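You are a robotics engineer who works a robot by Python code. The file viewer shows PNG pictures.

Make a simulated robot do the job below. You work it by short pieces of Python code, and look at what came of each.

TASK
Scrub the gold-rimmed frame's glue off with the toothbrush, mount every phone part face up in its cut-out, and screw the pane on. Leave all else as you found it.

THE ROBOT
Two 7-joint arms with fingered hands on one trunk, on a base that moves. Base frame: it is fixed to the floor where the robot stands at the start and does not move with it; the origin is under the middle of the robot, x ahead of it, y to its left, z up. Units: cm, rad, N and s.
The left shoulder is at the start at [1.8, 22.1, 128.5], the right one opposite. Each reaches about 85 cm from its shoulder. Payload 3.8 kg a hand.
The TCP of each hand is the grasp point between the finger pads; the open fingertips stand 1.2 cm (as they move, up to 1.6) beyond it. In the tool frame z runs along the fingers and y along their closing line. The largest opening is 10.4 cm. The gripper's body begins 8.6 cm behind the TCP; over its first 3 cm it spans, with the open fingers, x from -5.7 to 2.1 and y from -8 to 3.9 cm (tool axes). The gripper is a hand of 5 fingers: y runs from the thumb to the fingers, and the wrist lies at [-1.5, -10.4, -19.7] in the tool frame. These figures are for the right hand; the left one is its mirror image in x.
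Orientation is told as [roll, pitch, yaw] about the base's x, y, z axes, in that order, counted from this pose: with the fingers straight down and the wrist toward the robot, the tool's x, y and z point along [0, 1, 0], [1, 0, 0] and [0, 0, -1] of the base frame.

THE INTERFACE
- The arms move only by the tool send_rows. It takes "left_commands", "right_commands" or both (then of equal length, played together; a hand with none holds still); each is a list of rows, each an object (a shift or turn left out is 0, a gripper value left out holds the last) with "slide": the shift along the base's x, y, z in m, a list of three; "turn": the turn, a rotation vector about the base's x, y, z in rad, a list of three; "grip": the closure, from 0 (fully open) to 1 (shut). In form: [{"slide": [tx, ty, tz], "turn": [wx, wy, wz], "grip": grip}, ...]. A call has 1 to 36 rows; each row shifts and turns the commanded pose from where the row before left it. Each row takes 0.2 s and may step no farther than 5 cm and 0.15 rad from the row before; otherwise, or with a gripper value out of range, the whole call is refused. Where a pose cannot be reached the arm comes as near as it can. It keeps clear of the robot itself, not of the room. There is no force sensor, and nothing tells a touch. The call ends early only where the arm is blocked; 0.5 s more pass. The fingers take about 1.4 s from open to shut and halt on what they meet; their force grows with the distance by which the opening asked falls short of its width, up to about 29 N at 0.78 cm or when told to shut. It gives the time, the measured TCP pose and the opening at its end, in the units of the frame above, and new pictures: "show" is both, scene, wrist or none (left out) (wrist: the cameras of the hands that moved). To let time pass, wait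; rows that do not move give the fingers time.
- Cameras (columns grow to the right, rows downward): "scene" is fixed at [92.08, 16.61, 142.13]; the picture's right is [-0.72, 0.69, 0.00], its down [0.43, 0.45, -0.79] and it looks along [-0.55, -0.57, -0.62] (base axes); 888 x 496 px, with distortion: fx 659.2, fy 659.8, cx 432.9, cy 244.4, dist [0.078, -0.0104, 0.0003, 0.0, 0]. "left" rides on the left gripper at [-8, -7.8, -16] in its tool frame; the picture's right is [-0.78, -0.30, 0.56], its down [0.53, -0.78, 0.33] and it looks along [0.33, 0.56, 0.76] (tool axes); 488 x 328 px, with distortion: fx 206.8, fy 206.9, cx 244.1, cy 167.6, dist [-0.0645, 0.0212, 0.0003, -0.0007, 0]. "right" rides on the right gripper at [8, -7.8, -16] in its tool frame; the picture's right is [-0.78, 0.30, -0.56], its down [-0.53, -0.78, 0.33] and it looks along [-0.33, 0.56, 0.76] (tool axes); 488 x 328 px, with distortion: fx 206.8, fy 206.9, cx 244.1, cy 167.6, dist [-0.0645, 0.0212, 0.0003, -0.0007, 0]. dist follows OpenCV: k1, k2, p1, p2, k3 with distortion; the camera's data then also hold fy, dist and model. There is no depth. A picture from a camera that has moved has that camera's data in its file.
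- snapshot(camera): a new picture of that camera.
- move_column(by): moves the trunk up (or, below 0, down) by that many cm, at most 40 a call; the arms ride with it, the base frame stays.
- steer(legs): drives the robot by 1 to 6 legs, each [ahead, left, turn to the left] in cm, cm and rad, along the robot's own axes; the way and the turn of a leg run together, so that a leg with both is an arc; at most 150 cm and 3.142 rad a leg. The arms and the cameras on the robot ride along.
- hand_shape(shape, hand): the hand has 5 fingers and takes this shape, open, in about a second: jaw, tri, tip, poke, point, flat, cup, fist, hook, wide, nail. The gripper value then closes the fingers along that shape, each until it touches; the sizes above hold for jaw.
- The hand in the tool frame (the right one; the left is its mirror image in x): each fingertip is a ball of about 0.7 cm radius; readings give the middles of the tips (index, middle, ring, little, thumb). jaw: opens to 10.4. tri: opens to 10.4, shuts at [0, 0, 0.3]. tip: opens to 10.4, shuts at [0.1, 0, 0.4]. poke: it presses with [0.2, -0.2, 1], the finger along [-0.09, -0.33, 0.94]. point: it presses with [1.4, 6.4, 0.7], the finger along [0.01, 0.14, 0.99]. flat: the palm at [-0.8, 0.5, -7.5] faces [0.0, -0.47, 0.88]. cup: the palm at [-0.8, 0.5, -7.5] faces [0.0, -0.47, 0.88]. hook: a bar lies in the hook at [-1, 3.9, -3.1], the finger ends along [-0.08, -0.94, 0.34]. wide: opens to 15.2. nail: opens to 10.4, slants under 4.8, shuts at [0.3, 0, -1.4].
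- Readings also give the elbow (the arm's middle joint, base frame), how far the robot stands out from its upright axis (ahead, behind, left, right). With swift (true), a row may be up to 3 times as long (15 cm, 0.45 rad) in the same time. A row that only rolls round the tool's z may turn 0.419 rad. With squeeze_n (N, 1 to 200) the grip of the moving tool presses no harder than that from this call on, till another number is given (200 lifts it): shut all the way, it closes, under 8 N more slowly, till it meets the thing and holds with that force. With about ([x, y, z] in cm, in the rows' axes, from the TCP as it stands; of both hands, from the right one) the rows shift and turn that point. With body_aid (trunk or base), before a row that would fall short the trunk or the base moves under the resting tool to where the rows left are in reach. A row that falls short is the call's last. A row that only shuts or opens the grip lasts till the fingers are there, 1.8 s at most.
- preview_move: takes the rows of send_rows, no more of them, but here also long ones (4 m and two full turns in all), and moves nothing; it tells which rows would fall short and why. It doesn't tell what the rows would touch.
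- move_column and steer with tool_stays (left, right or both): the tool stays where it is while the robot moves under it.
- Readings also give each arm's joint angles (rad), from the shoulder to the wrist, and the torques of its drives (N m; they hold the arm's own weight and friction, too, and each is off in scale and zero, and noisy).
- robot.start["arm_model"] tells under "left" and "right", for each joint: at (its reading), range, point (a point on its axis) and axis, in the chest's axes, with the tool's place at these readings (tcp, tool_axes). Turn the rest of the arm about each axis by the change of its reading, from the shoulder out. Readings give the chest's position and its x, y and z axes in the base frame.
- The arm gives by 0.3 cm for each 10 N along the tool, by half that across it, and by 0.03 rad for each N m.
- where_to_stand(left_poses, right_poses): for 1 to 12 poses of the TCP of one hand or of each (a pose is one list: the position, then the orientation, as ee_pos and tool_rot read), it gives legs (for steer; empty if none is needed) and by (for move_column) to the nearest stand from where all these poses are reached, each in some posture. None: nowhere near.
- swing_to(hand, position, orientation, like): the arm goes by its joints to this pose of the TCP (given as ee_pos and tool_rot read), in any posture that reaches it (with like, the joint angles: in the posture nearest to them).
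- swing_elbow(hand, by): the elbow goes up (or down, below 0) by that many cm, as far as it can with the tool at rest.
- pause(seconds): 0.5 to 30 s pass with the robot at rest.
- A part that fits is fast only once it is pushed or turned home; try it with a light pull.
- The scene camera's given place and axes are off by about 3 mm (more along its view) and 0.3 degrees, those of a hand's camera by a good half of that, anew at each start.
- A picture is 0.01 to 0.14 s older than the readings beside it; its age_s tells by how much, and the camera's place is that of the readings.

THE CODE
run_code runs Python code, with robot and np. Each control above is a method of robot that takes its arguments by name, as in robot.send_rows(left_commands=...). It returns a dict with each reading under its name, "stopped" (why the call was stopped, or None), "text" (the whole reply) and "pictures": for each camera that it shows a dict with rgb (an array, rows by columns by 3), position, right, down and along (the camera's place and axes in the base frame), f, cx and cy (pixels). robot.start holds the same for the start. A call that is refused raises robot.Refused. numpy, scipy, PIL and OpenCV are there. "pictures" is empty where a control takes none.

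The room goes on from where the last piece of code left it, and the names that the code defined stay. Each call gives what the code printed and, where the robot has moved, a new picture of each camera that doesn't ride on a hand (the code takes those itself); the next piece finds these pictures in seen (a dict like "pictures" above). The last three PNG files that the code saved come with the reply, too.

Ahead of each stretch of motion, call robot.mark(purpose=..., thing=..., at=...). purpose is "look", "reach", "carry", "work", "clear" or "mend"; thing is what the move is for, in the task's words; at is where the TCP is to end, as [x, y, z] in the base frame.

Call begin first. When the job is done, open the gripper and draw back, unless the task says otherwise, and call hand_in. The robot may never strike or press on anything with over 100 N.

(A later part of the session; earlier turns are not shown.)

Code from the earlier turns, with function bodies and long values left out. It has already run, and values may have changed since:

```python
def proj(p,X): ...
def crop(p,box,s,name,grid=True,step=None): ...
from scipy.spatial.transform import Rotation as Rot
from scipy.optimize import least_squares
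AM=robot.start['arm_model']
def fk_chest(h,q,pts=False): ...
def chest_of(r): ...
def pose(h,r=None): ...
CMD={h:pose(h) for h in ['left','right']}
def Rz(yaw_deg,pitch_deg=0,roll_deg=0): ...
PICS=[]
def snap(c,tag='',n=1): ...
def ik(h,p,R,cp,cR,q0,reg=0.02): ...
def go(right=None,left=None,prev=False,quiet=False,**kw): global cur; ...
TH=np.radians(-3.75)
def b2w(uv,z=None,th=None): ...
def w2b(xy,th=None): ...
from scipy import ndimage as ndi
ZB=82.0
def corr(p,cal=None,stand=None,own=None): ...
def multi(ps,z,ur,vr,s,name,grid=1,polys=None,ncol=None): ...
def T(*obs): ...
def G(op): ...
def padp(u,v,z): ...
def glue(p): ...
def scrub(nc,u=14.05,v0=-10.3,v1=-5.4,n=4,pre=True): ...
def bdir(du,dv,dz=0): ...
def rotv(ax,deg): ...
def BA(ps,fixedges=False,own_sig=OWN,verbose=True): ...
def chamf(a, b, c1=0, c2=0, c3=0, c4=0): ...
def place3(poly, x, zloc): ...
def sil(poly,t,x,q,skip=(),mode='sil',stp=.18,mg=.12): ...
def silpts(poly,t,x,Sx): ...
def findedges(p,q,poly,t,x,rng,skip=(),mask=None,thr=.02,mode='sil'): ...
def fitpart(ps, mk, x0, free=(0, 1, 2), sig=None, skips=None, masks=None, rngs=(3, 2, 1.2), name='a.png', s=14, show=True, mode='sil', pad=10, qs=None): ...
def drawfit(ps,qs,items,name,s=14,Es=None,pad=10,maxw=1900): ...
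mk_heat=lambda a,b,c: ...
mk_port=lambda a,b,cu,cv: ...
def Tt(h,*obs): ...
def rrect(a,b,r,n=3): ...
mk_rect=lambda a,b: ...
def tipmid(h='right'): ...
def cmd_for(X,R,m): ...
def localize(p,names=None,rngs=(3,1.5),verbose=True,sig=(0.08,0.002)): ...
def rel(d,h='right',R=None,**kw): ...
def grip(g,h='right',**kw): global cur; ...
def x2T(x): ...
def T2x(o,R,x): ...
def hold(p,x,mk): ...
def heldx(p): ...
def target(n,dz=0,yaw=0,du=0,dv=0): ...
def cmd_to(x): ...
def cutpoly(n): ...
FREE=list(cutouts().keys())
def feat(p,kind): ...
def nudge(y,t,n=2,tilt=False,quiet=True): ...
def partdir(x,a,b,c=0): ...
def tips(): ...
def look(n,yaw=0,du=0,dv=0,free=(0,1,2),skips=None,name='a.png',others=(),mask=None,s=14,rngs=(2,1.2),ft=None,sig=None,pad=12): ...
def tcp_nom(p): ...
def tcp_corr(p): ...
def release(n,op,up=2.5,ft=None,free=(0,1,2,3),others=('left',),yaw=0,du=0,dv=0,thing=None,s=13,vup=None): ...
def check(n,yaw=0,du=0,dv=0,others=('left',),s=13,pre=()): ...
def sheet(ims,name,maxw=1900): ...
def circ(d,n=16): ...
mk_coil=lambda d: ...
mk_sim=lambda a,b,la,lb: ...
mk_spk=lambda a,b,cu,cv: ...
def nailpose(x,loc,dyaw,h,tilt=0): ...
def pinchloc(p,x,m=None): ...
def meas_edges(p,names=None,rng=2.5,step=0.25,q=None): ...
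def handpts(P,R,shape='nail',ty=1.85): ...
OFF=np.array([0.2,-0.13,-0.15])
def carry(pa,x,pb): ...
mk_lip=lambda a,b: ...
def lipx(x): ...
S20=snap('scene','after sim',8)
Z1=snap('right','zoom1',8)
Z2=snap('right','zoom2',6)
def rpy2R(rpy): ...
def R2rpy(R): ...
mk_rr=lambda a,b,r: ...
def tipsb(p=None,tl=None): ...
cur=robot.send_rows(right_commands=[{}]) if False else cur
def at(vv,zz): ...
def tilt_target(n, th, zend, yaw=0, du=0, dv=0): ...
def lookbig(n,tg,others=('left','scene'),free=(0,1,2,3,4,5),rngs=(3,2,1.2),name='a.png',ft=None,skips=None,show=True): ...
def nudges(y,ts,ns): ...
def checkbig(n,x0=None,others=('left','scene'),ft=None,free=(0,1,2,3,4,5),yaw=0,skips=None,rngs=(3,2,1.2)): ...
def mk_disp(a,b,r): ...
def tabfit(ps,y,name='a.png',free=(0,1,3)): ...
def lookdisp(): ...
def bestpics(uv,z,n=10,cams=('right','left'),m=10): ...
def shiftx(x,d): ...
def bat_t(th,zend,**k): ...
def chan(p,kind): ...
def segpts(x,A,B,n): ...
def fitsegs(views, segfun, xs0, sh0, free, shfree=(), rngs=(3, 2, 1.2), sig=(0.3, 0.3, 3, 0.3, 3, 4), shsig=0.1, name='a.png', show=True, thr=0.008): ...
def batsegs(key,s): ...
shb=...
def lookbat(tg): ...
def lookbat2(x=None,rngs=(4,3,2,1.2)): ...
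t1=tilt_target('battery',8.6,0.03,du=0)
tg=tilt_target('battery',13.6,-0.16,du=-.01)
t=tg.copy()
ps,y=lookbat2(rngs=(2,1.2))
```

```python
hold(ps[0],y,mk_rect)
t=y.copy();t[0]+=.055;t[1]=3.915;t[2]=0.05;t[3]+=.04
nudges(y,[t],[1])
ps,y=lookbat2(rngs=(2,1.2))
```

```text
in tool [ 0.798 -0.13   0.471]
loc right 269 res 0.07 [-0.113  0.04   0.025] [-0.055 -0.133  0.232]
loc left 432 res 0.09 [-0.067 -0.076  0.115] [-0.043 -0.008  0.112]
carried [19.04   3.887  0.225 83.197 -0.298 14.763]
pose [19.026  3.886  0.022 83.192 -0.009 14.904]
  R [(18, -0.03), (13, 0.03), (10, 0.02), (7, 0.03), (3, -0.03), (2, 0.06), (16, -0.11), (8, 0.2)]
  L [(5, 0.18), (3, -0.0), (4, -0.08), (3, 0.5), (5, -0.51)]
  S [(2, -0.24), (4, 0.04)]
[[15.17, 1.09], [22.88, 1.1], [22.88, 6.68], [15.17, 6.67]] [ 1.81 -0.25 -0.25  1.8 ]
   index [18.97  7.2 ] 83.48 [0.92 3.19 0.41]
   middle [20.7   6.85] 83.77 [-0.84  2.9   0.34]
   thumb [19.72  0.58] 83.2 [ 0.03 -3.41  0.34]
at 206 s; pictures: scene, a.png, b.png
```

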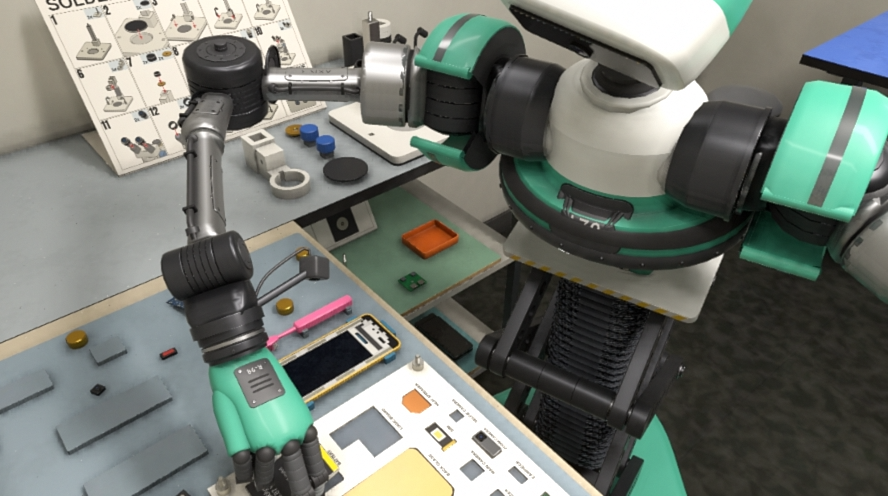

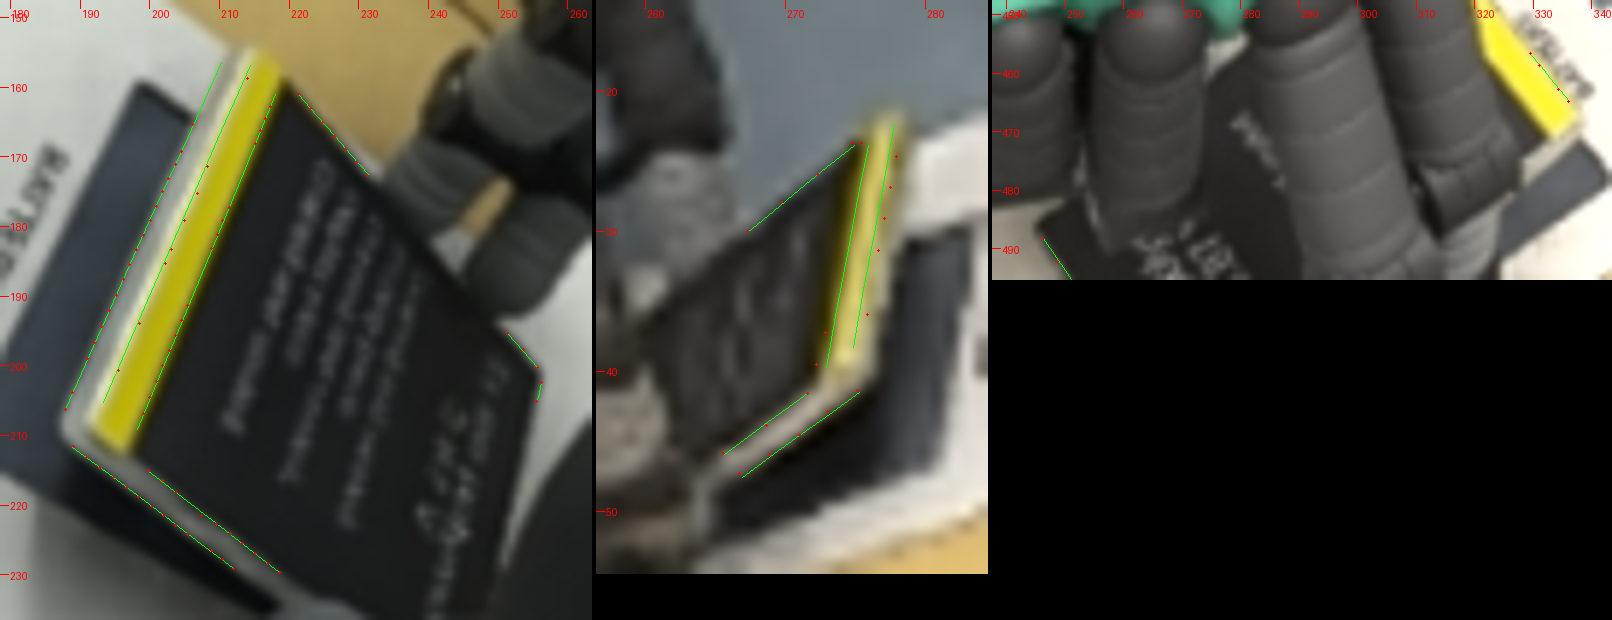

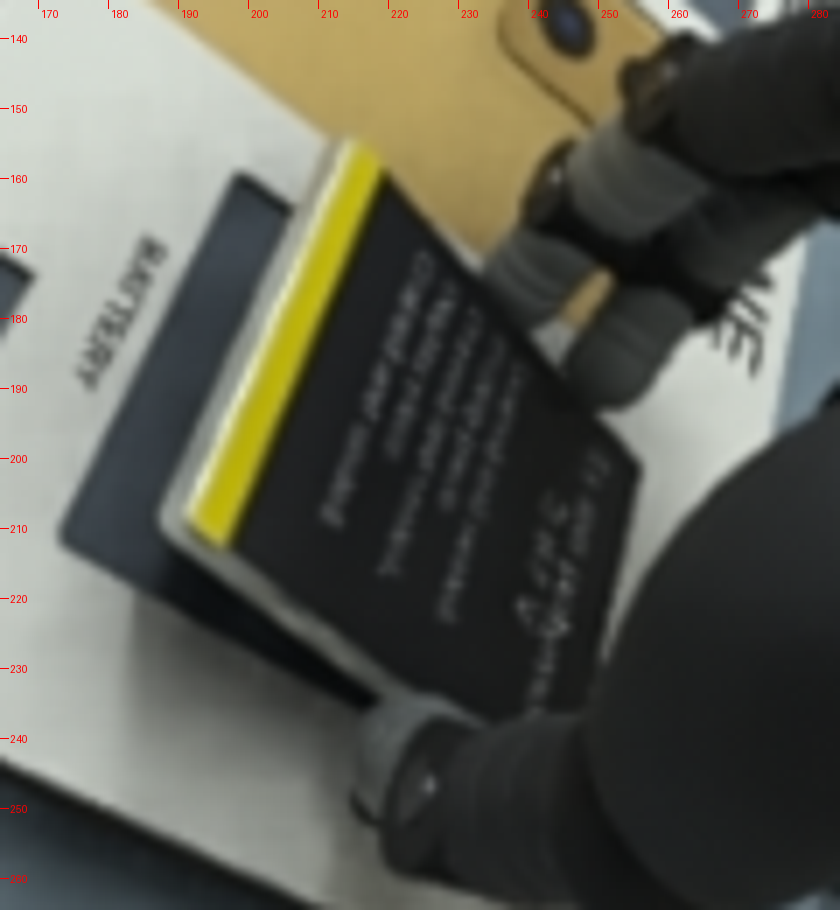

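```python
robot.mark(purpose='clear',thing='battery',at=list(map(float,pose('right')[0]+[0,0,3])))
grip(G(6.6))
pc,Rc_=CMD['right']
go(right=[dict(p=pc+[0,0,.8],n=1),dict(p=pc+[0,0,3],n=2)],quiet=True)
x=target('battery',-.28)
ps,y=lookbat2(x,rngs=(3,2,1.2))
sheet([crop(ps[0],(160,150,275,270),7,'/tmp/_t.bmp'),crop(ps[1],(238,18,295,62),12,'/tmp/_t.bmp')],'b.png')
```

```text
grip 207.2 open 6.85 [0.99, 4.04, 0.39] [-0.83, 4.03, 0.4] [-0.16, -4.39, 0.28] pos [76.64, -20.56, 83.87] None
loc right 358 res 0.07 [ 0.039  0.041 -0.11 ] [-0.037  0.01   0.024]
loc left 436 res 0.09 [-0.067  0.153  0.035] [-0.052 -0.077  0.195]
carried [19.046  4.001  0.142 85.919  0.246 14.858]
pose [18.916  3.929 -0.073 82.158 -0.092 -0.114]
  R [(10, 1.37), (0, None), (12, -0.07), (7, -0.03), (3, -0.19), (1, 0.41), (19, 0.01), (15, 0.02)]
  L [(4, -0.5), (2, -0.4), (4, -0.05), (5, 0.4), (1, -0.46)]
  S [(3, 0.17), (1, -0.35)]
[[14.92, 1.14], [22.9, 1.13], [22.91, 6.71], [14.93, 6.72]] [-0.26 -0.24 -0.25 -0.27]
   index [18.94  8.16] 86.31 [0.99 4.04 0.39]
   middle [20.74  8.08] 86.55 [-0.83  4.03  0.4 ]
   thumb [19.78  0.01] 85.95 [-0.07 -4.09  0.24]
at 208 s; pictures: scene, a.png, b.png
```

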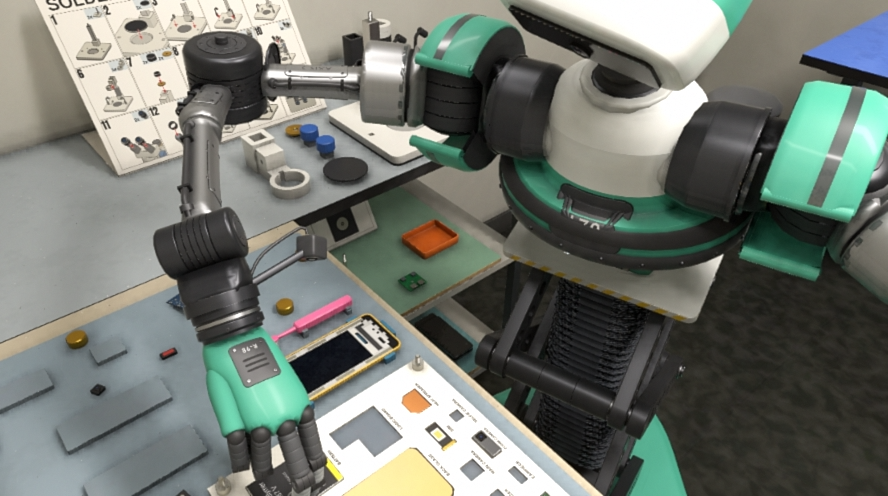

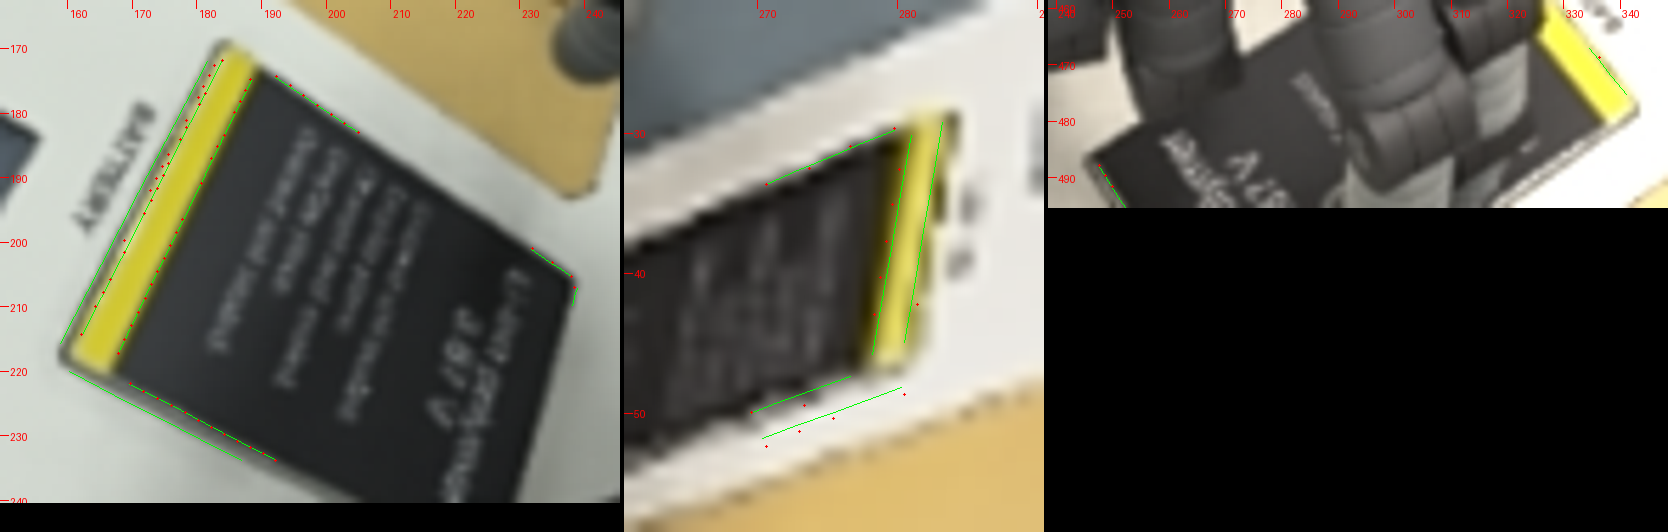

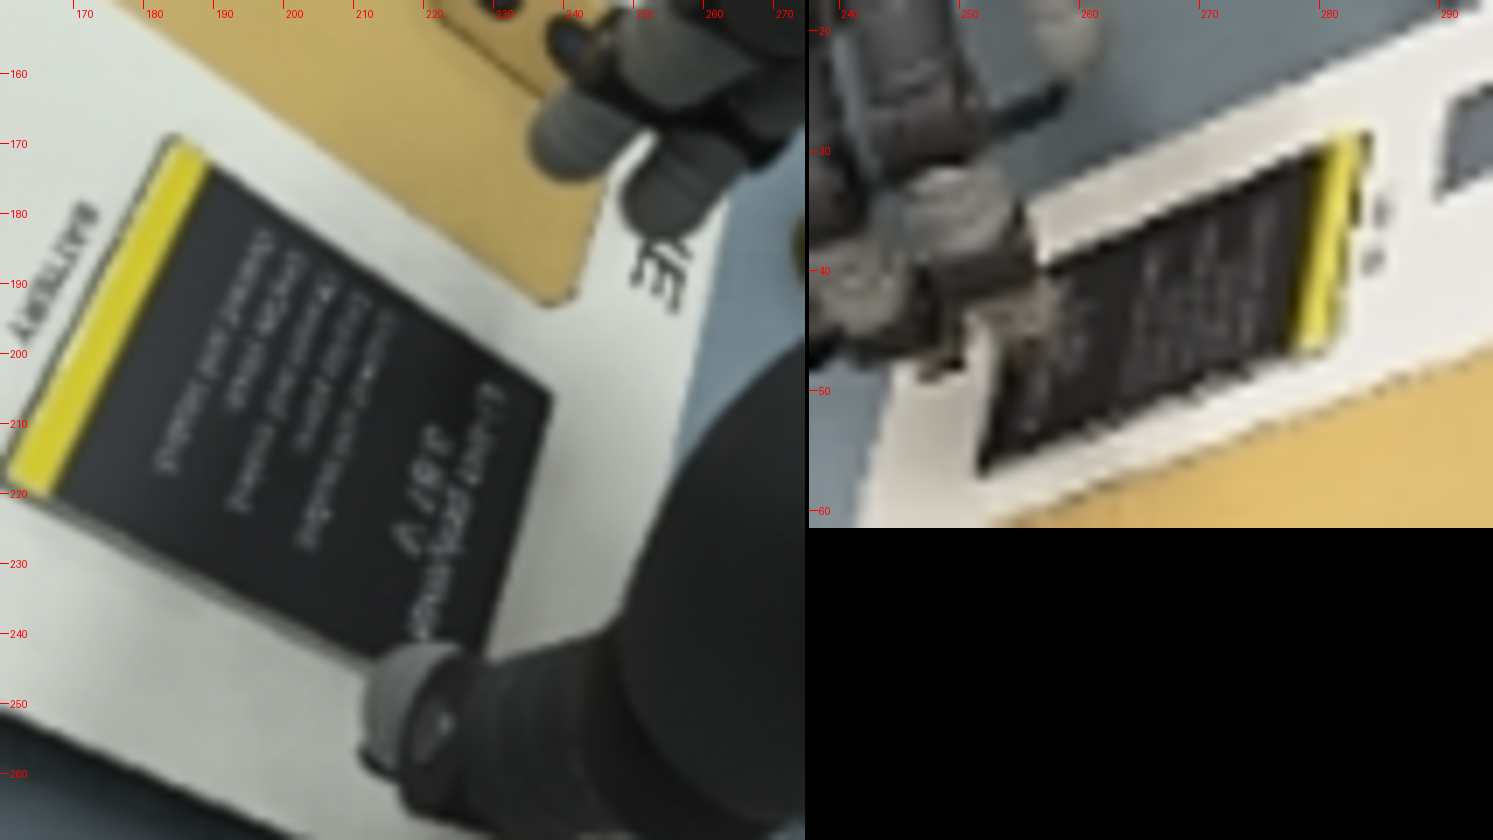

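```python
FREE.remove('battery')
mk_L=lambda a,b,nu,nv: np.array([(-a/2,-b/2),(a/2,-b/2),(a/2,nv),(nu,nv),(nu,b/2),(-a/2,b/2)])
ids=bestpics([15,-30],82,12)
xL0=[14.9,-30.0,200,81.8,0,0,.1,5.79,5.38,.80,-.205]
multi([S20,Z1,Z2,PICS[7]],81.9,(10,20),(-35,-25),45,'a.png',grid=1,polys=[w2b(place3(mk_L(*xL0[7:]),xL0,0)[0])])
sheet([crop(S20,(160,270,225,320),12,'/tmp/_t.bmp'),crop(Z1,(235,255,305,320),9,'/tmp/_t.bmp')],'b.png')
```

```text
(15.6, 42, 'right', 'heat1', [13.0, 307.0])
(16.7, 47, 'right', 'heat5', [19.0, 303.0])
(20.0, 91, 'right', 'zoom2', [284.0, 265.0])
(20.0, 92, 'right', 'zoom3', [284.0, 266.0])
(21.1, 89, 'right', 'zoom1', [272.0, 268.0])
(38.6, 7, 'right', 'stand', [232.0, 278.0])
(48.6, 74, 'right', 'sim1', [431.0, 216.0])
(48.6, 77, 'right', 'sim3', [423.0, 216.0])
(48.7, 76, 'right', 'sim2', [441.0, 217.0])
(50.2, 83, 'right', 'look sim', [450.0, 255.0])
(50.2, 85, 'right', 'rel sim', [450.0, 256.0])
(50.4, 78, 'right', 'look sim', [446.0, 253.0])
at 208 s; pictures: a.png, b.png
```

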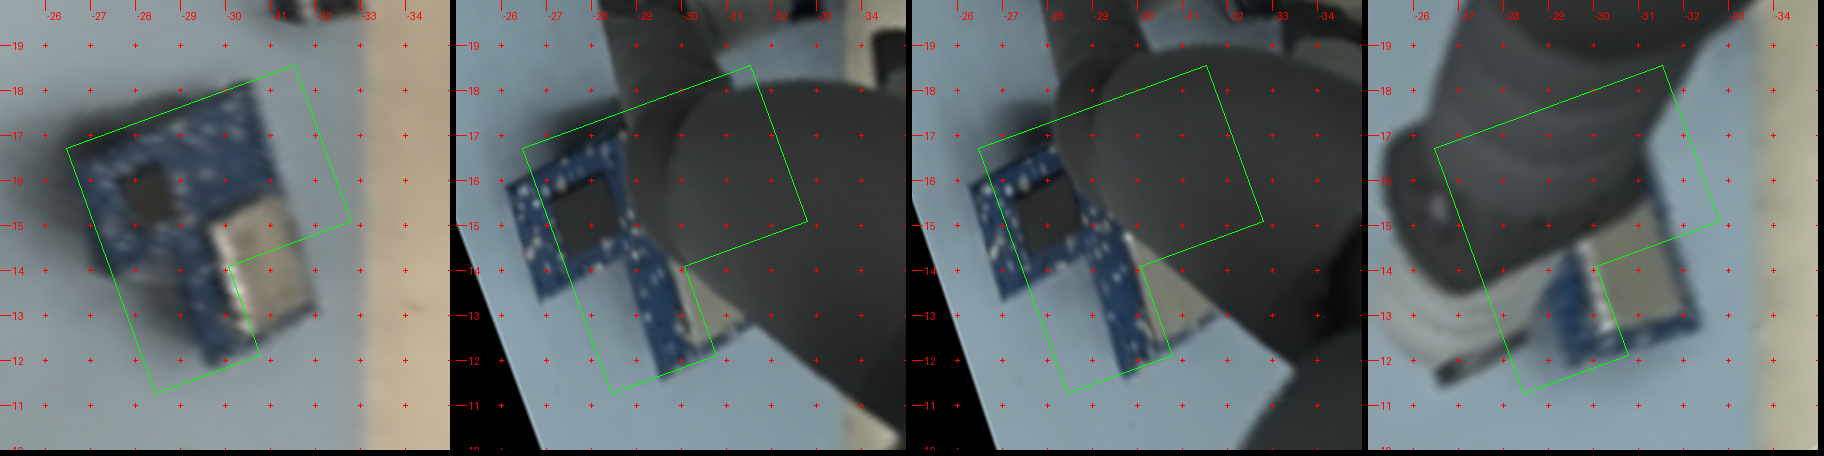

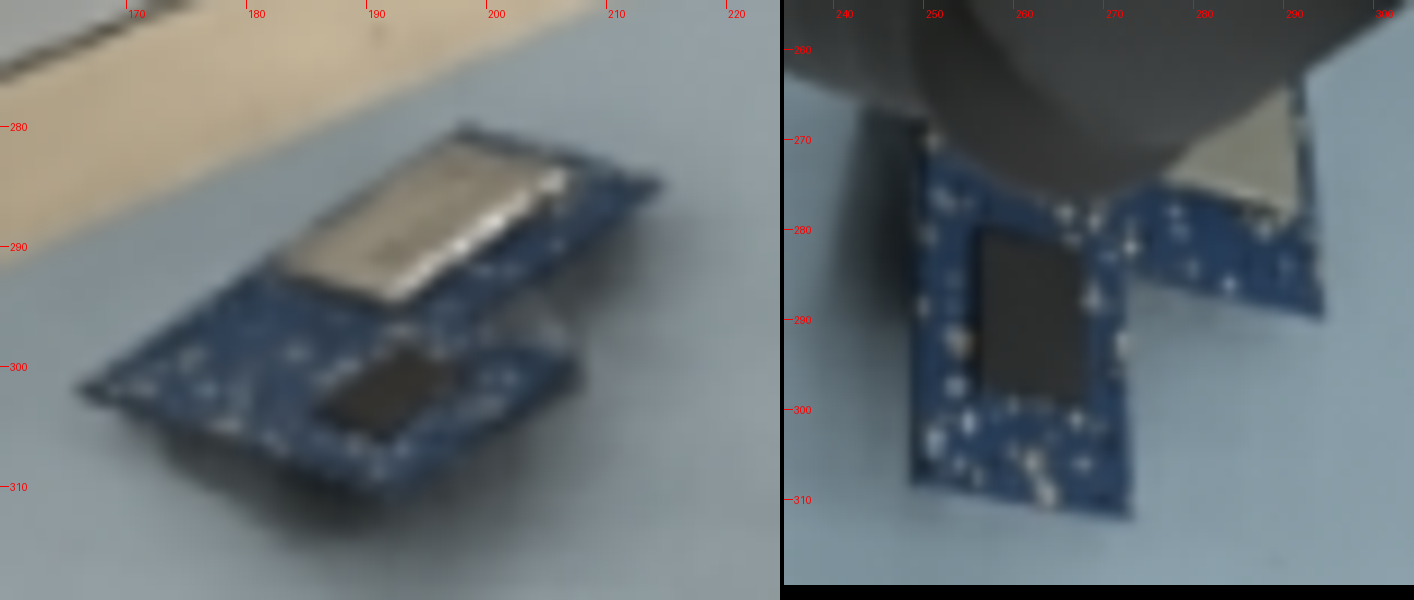

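```python
p7=PICS[7]
sheet([crop(p7,(215,255,260,305),14,'/tmp/_t.bmp'),crop(Z2,(250,250,315,320),9,'/tmp/_t.bmp'),crop(PICS[42],(0,270,70,328),9,'/tmp/_t.bmp')],'b.png')
for n,a,b in (('F',(191,311),(248.7,308.7)),('E',(208,300),(273.3,312)),('C',(214.5,285),(294.5,290.3)),('D',(199.5,297),(272.3,285.7))):
    print(n,T((S20,a),(Z1,b)))
multi([PICS[-3],PICS[63],PICS[48]],ZB,(6,15),(0,8),60,'a.png',grid=1)
```

```text
F (array([ 71.208, -50.227,  82.772]), array([ 16.577, -25.923]), [0.1, 0.1])
E (array([ 68.565, -50.831,  82.575]), array([ 13.983, -26.712]), [0.08, 0.08])
C (array([ 66.322, -53.343,  82.201]), array([ 11.922, -29.376]), [0.06, 0.06])
D (array([ 68.877, -52.753,  82.003]), array([ 14.43 , -28.607]), [0.06, 0.06])
at 208 s; pictures: b.png, a.png
```

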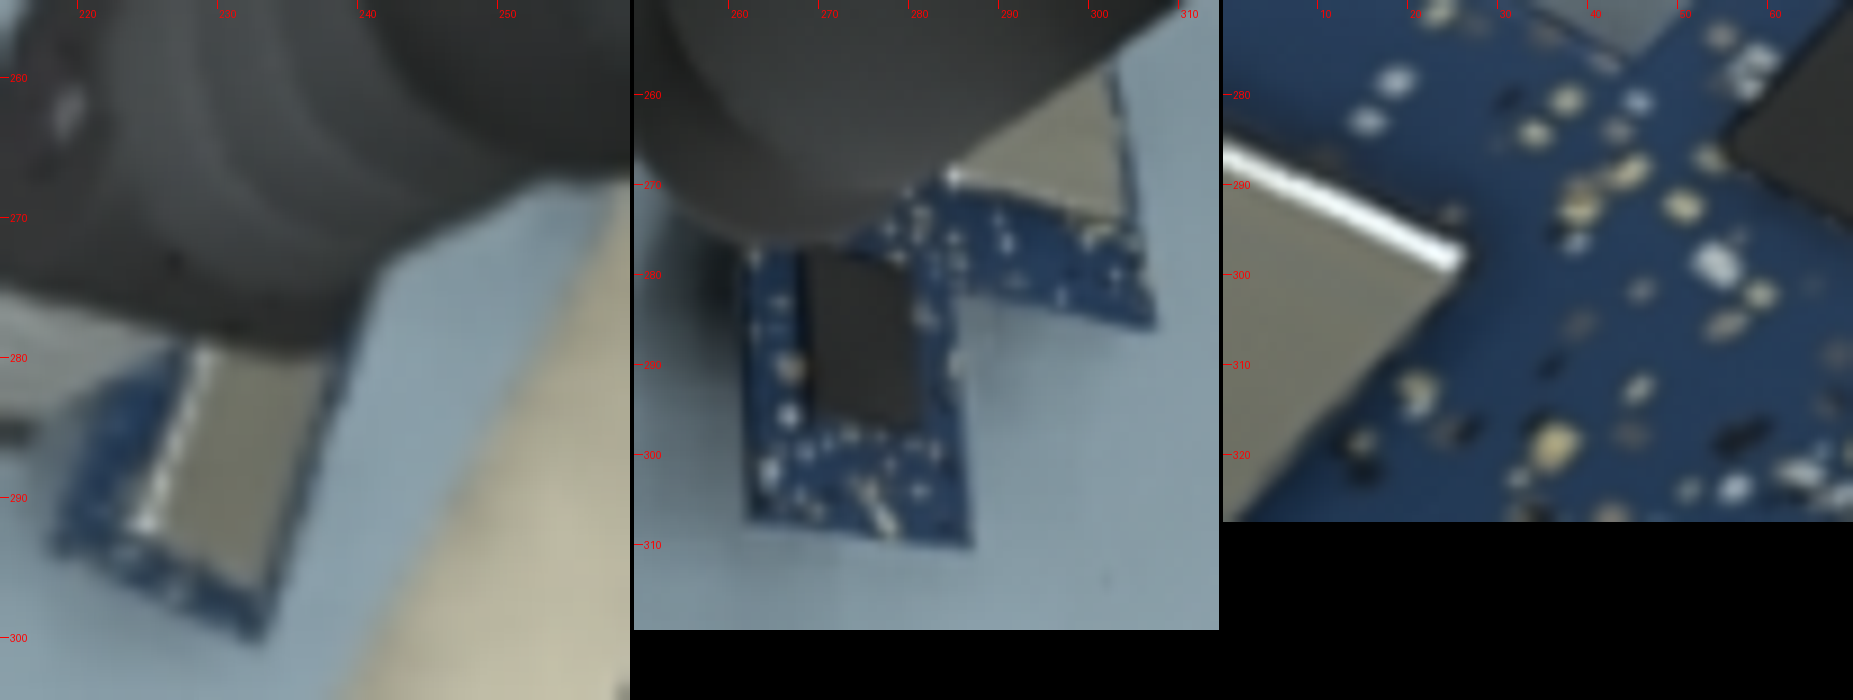

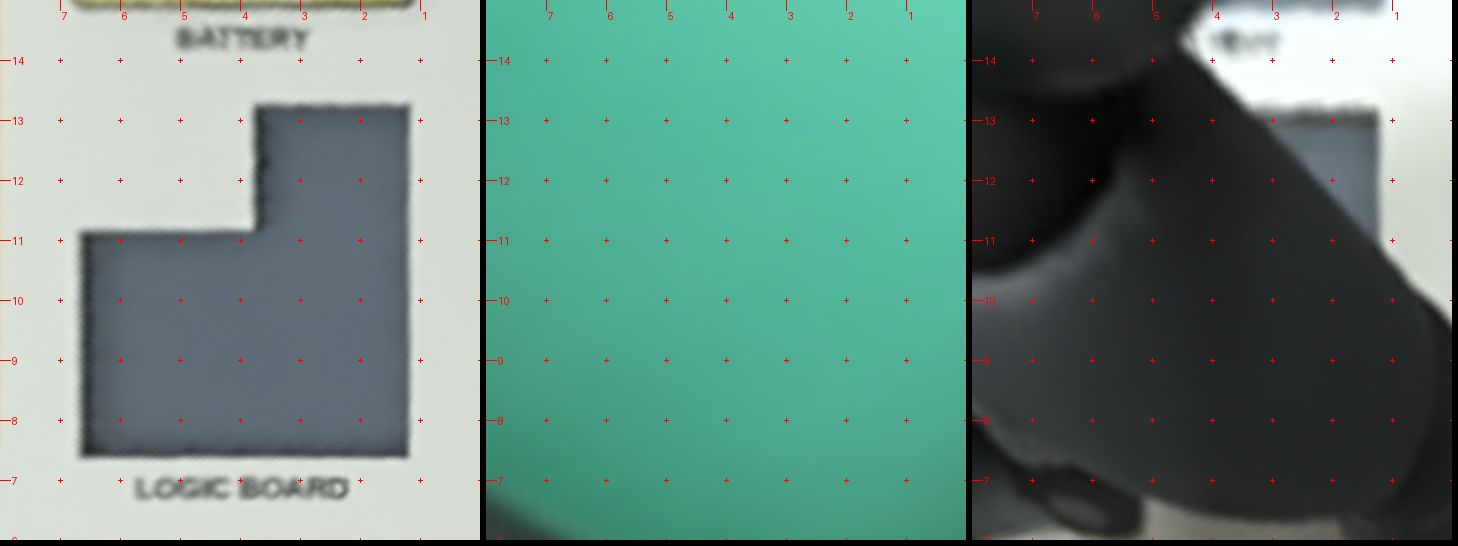

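```python
xL0=[15.1,-29.2,109,81.9,0,-16,.1,5.79,5.38,.80,-.205]
def featk(p,f):
    q=dict(p);a=p['rgb'].astype(np.float32)/255;q['spl']=[ndi.spline_filter(f(a),3)];return q
blue=lambda a: 1.2*(a[...,2]-a[...,0])/(a.mean(2)+.15)
xL=fitpart([featk(p,blue) for p in (S20,Z1,Z2,p7)],mk_L,xL0,free=(0,1,2,3,4,5),rngs=(4,3,2,1.2),name='a.png',s=9)
print(np.round(np.c_[w2b(place3(mk_L(*xL[7:]),xL,0)[0]),place3(mk_L(*xL[7:]),xL,0)[0][:,2]],2))
```

```text
fit [ 15.053 -29.303 106.966  81.796  -0.819 -14.391   0.1     5.79    5.38    0.8    -0.205] res [(45, 0.13), (31, 0.16), (10, 0.22), (21, 0.11)]
[[ 18.45 -31.21  81.11]
 [ 16.81 -25.84  82.55]
 [ 14.43 -26.56  82.52]
 [ 15.02 -28.5   82.  ]
 [ 12.25 -29.34  81.96]
 [ 13.3  -32.76  81.04]]
at 208 s; pictures: a.png
```

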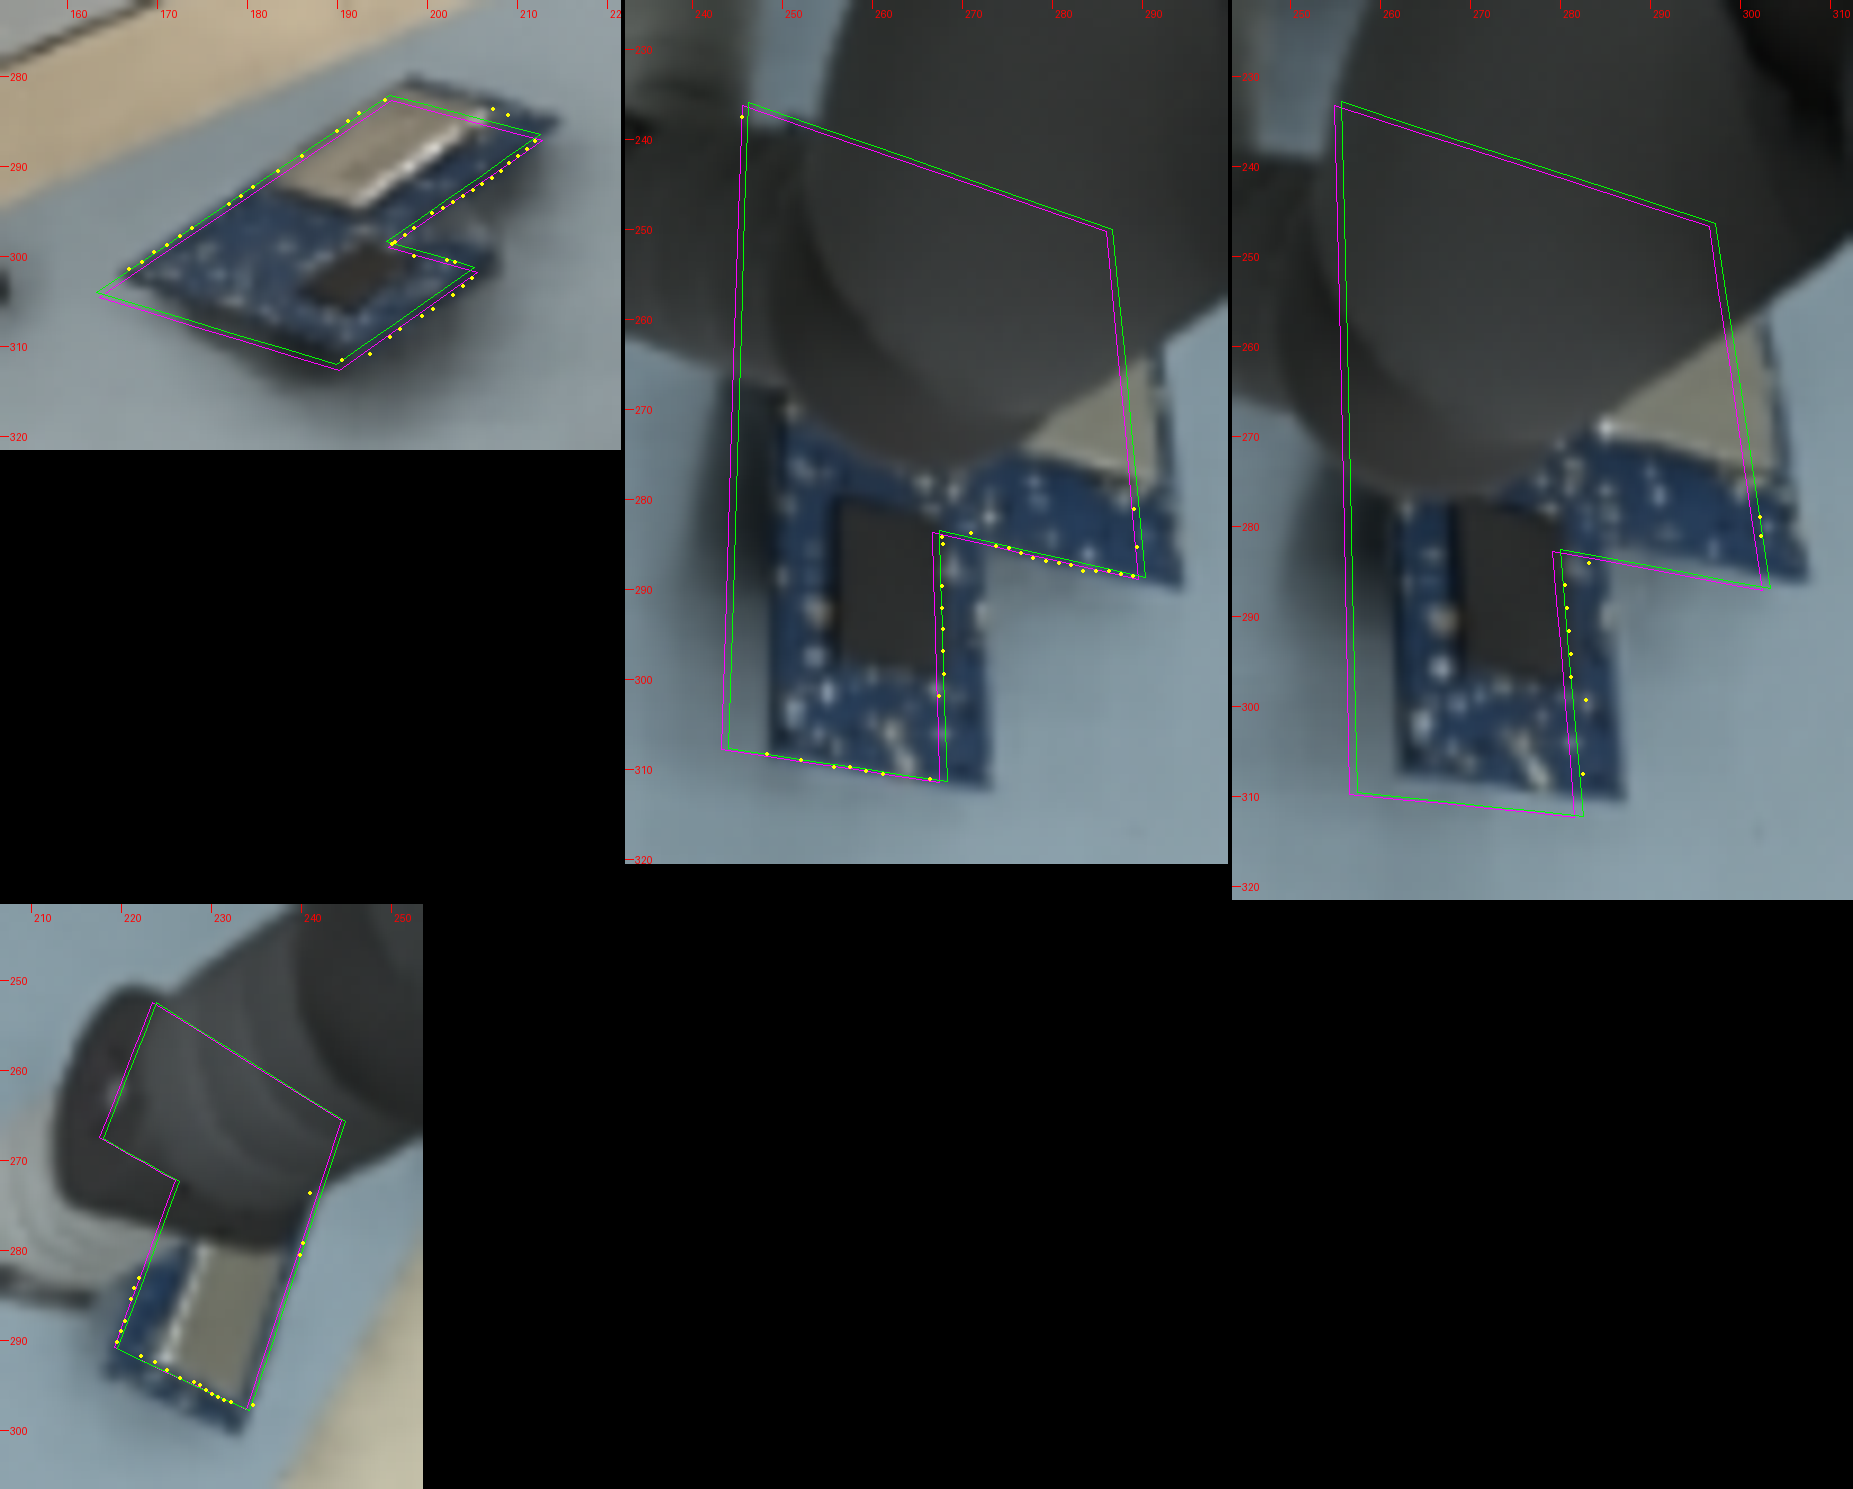

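```python
PL=mk_L(*xL[7:])
obs=[(S20,0,(166,302)),(S20,5,(198,280)),(S20,4,(214.5,285)),(S20,2,(208,300)),(S20,1,(191,310.5)),(Z1,1,(248.7,308.7)),(Z1,2,(273.3,312)),(Z1,3,(272.3,285.7)),(Z1,4,(294.5,290.3)),(p7,5,(233.3,300.7)),(p7,4,(217.7,294))]
def pnp(obs,PL,x0,zl=.07):
    def f(z):
        x=np.array(x0,float);x[:6]=z;P=place3(PL,x,zl)[0]
        return np.concatenate([proj(corr(p),P[i])-uv for p,i,uv in obs])
    s=least_squares(f,np.array(x0[:6],float));x=np.array(x0,float);x[:6]=s.x;print('pnp',np.round(x[:6],2),np.round(np.abs(s.fun).max(),2));return x
xL=pnp(obs,PL,xL)
xL=fitpart([featk(p,blue) for p in (S20,Z1,p7)],mk_L,xL,free=(0,1,2,3,4,5),rngs=(1.5,1.2),name='a.png',s=9)
print(np.round(np.c_[w2b(place3(PL,xL,0)[0]),place3(PL,xL,0)[0][:,2]],2))
```

```text
pnp [ 14.65 -29.39 106.24  81.92  -0.47 -14.67] 1.16
fit [ 14.617 -29.442 107.239  81.785  -1.264 -14.732   0.1     5.79    5.38    0.8    -0.205] res [(59, 0.15), (51, 0.12), (28, 0.08)]
[[ 18.02 -31.33  81.11]
 [ 16.36 -25.98  82.58]
 [ 13.98 -26.71  82.53]
 [ 14.58 -28.64  81.99]
 [ 11.81 -29.49  81.93]
 [ 12.87 -32.9   80.99]]
at 208 s; pictures: a.png
```

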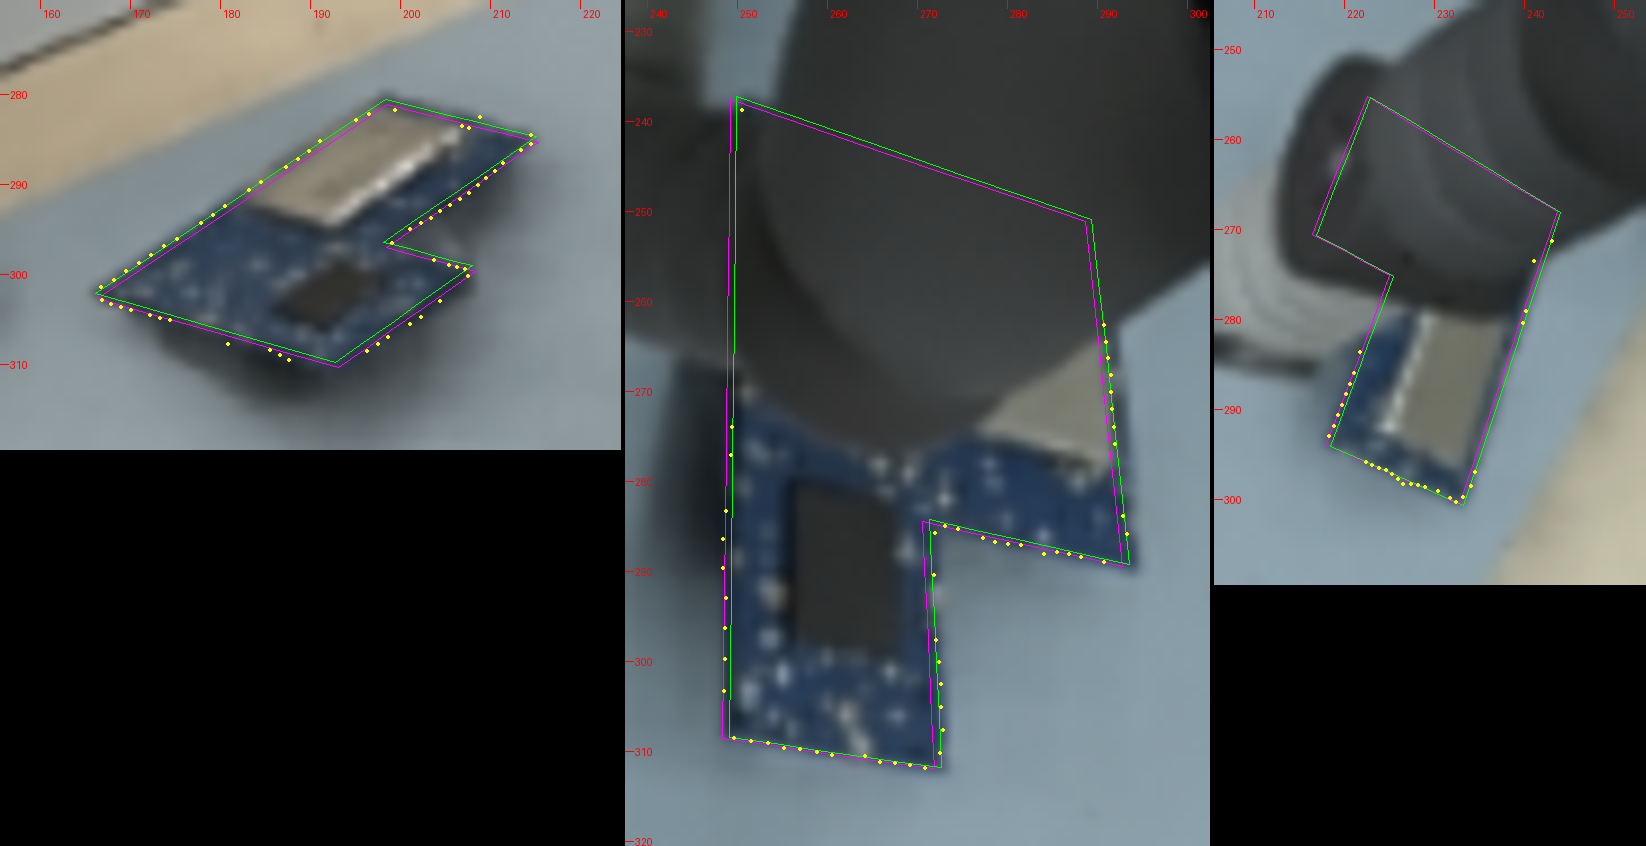

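```python
cp,cR=chest_of(cur);q0=np.array(cur['right_joint angles'])
def iks(P,R,n=40,seed=0,h='right'):
    rng=np.random.default_rng(seed);lo,hi=np.array(AM[h]['range']).T;out=[]
    for k in range(n):
        q,e=ik(h,P,R,cp,cR,rng.uniform(lo,hi),reg=0.002)
        if e<.05:
            el=cp+cR@fk_chest(h,q,True)[2][3];out.append((q,el,np.minimum(q-lo,hi-q).min()))
    out.sort(key=lambda a:-a[1][2])
    return out
for tl in (0,-10,10):
    R=rotv(bdir(0,1),tl)@Rz(np.degrees(TH)-90);P=b2w([10.8,3.9],83.5)
    S=iks(P,R);print('tilt',tl,len(S))
    for q,el,m in S[:6]: print('  ',q,el,round(m,2))
r=robot.where_to_stand(right_poses=[list(map(float,np.r_[P,R2rpy(Rz(np.degrees(TH)-90))]))]);print(r['text'][:400])
```

```text
tilt 0 8
   [ 2.515  0.117 -2.386  1.719  2.194 -1.559  2.982] [ 57.349 -35.331 121.414] 0.02
   [ 2.515  0.117 -2.386  1.719  2.194 -1.559  2.982] [ 57.349 -35.331 121.414] 0.02
   [ 2.515  0.117 -2.386  1.719  2.194 -1.559  2.982] [ 57.349 -35.331 121.414] 0.02
   [ 2.515  0.117 -2.386  1.719  2.194 -1.559  2.982] [ 57.349 -35.331 121.414] 0.02
   [ 2.515  0.117 -2.386  1.719  2.194 -1.559  2.982] [ 57.349 -35.331 121.414] 0.02
   [ 2.21   0.339 -2.03   1.719 -1.255  1.857 -0.008] [ 61.537 -40.265 113.891] 0.15
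tilt -10 7
   [ 2.211  0.337 -2.016  1.821  1.777 -1.855 -2.977] [ 61.514 -40.189 113.962] 0.02
   [ 2.138  0.367 -1.94   1.821 -1.421  1.921  0.177] [ 62.047 -40.832 112.117] 0.09
   [ 2.116  0.375 -1.918  1.821 -1.438  1.941  0.18 ] [ 62.181 -40.999 111.559] 0.07
   [ 2.063  0.391 -1.863  1.821  1.665 -1.987 -2.956] [ 62.453 -41.352 110.223] 0.02
   [ 2.063  0.391 -1.863  1.821 -1.477  1.987  0.185] [ 62.453 -41.353 110.223] 0.02
   [ 2.063  0.391 -1.863  1.821  1.665 -1.987 -2.956] [ 62.453 -41.352 110.223] 0.02
tilt 10 6
   [ 2.462  0.126 -2.4    1.602  2.284 -1.634  2.804] [ 58.239 -35.389 120.09 ] 0.17
   [ 2.304  0.263 -2.189  1.602 -1.045  1.785 -0.229] [ 60.623 -38.477 116.214] 0.22
   [ 2.295  0.269 -2.177  1.602  2.087 -1.794  2.918] [ 60.729 -38.616 115.978] 0.08
   [ 2.151  0.347 -1.995  1.602  1.951 -1.922  2.982] [ 61.996 -40.337 112.35 ] 0.02
   [ 2.151  0.347 -1.995  1.602  1.951 -1.922  2.982] [ 61.996 -40.337 112.349] 0.02
   [ 2.074  0.376 -1.901  1.602 -1.256  1.987 -0.135] [ 62.425 -40.956 110.449] 0.02
legs: []
by: 0.0
at 208 s; pictures: scene
```

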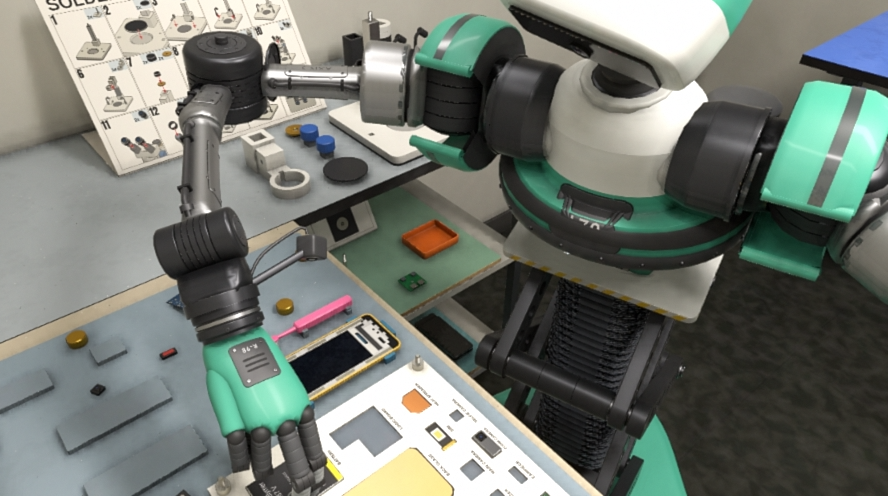

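```python
def logicpose(x,a=.45,h=0.05,up=0):
    o,Rx=x2T(x);Rt=np.c_[Rx[:,0],-Rx[:,1],-Rx[:,2]]
    Rt=rotv(Rt[:,0],-.7)@Rt
    return o+Rx@[a,0,h+up]-Rt@[0,-.1,.37]-OFF,Rt
Pl,Rl=logicpose(xL);Ph_,_=logicpose(xL,up=2.0)
print(Pl,np.degrees(R2rpy(Rl)),Rl@[0,4,0]);handpts(Pl+OFF,Rl,'tri')
xt_=xL.copy();xt_[:6]=[10.316,3.914,0,ZB+.7,0,0];Pp,Rp=logicpose(xt_)
pc,Rc_=CMD['right']
wps=[dict(p=pc+bdir(-.3,-3,.3),n=1),dict(p=Ph_+[0,1,2],R=Rl,v=4),dict(p=Ph_,n=2),dict(p=Pl,n=1),dict(p=Pl+[0,0,4],n=1),dict(p=Pp+[0,0,2],R=Rp),dict(p=Pp,n=1)]
r=go(right=wps,prev=True)
```

```text
[ 68.814 -53.13   82.459] [14.74  -1.9   12.697] [3.9   0.879 0.133]
   cam [  4.8 -28.1] z 100.6 r 2.4
   corner+ [ 18.1 -28.2] z 91.3 r 0.0
   corner- [ 20.3 -35.4] z 89.3 r 0.0
   heel- [  9.1 -39.6] z 91.8 r 0.0
   heel+ [  6.8 -32.4] z 93.8 r 0.0
   wrist [  5.9 -38.5] z 100.6 r 5.0
   cuff [  9.9 -35.9] z 95.7 r 4.5
   little [ 19.1 -34. ] z 85.5 r 0.8
preview 31 right hand would fall short: row 20, 21, 22, 23, 24 (row 20: joint 4 at its end (1 is at the shoulder); short by 2.3 cm and 0.122 rad; another posture of the arm reaches the last pose; with body_aid the robot looks for a place from which the rows are in reach)
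right fingertips at the last pose, as now bent (base frame): [[68.2, -24.1, 83.3], [66.5, -24.0, 83.3], [65.1, -19.2, 89.1], [63.9, -19.0, 89.8], [67.8, -16.0, 83.3]]
at 208 s; pictures: scene
```

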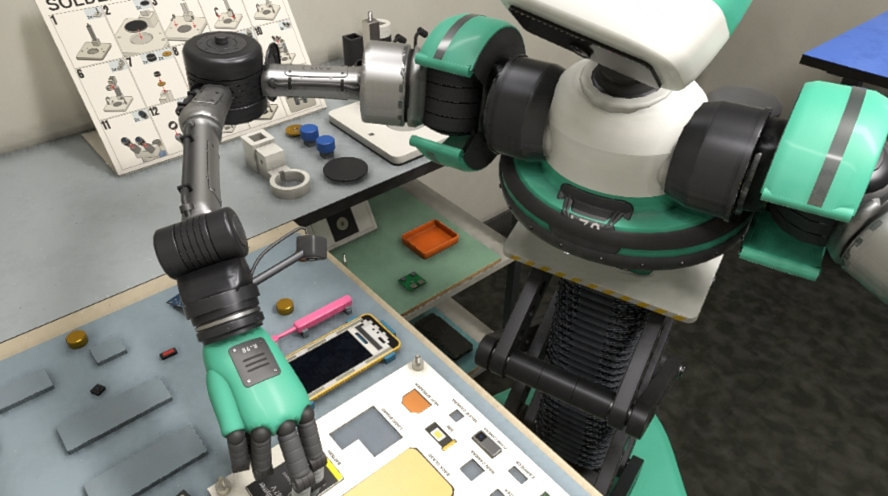

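```python
def simpath(wps,q,p,R,reg=.02):
    for w in wps:
        p1=np.array(w.get('p',p));R1=w.get('R',R);rv=Rot.from_matrix(R1@R.T).as_rotvec()
        n=max(1,int(np.ceil(max(np.linalg.norm(p1-p)/6,np.linalg.norm(rv)/.25))))
        for s in np.arange(1,n+1)/n:
            q,e=ik('right',p+(p1-p)*s,Rot.from_rotvec(rv*s).as_matrix()@R,cp,cR,q,reg)
        print(np.round(p1,1),np.round(q,2),round(e,2),np.round(cp+cR@fk_chest('right',q,True)[2][3],1));p,R=p1,R1
    return q
Rmid=Rz(-45,0,5)
wps=[dict(p=pc+bdir(-.3,-3,.3),n=1),dict(p=Ph_+[0,1,2],R=Rl,v=4),dict(p=Ph_,n=2),dict(p=Pl,n=1),dict(p=Pl+[1,0,4],n=1),dict(p=b2w([18,-17],86.5),R=Rmid),dict(p=Pp+[1,-2,2.5],R=Rp),dict(p=Pp,n=1)]
r=go(right=wps,prev=True)
simpath(wps,q0,pc,Rc_)
```

```text
preview 31 every row is in reach
right fingertips at the last pose, as now bent (base frame): [[68.1, -24.2, 83.2], [66.4, -24.1, 83.3], [65.1, -19.2, 89.1], [63.9, -19.1, 89.8], [67.8, -16.1, 83.3]]
[ 75.8 -23.4  86.9] [ 2.    1.17 -1.72  1.94  1.9  -0.85 -0.62] 0.0 [ 53.6 -61.5 106.5]
[ 68.9 -52.6  86.4] [ 1.97  2.14 -1.66  2.2   1.71 -0.94  0.12] 0.0 [ 27.5 -68.6 102.7]
[ 68.9 -53.6  84.4] [ 1.96  2.15 -1.71  2.17  1.71 -0.89  0.06] 0.0 [ 27.2 -68.5 102.6]
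[ 68.8 -53.1  82.5] [ 1.95  2.15 -1.77  2.18  1.68 -0.83  0.07] 0.0 [ 27.3 -68.6 102.7]
[ 69.8 -53.1  86.5] [ 1.98  2.11 -1.66  2.16  1.72 -0.94  0.11] 0.0 [ 28.3 -68.8 102.7]
[ 73.3 -41.4  86.5] [ 1.95  1.4  -1.64  2.33  0.98 -1.75  1.93] 0.0 [ 48.3 -65.4 105.4]
[ 68.3 -22.   86.2] [ 2.51  0.24 -2.31  1.75  2.11 -1.68  2.98] 0.0 [ 57.9 -38.7 121.2]
[ 67.3 -20.   83.7] [ 2.52  0.1  -2.39  1.72  2.21 -1.57  2.98] 0.0 [ 57.2 -35.  121.6]
at 208 s; pictures: scene
```

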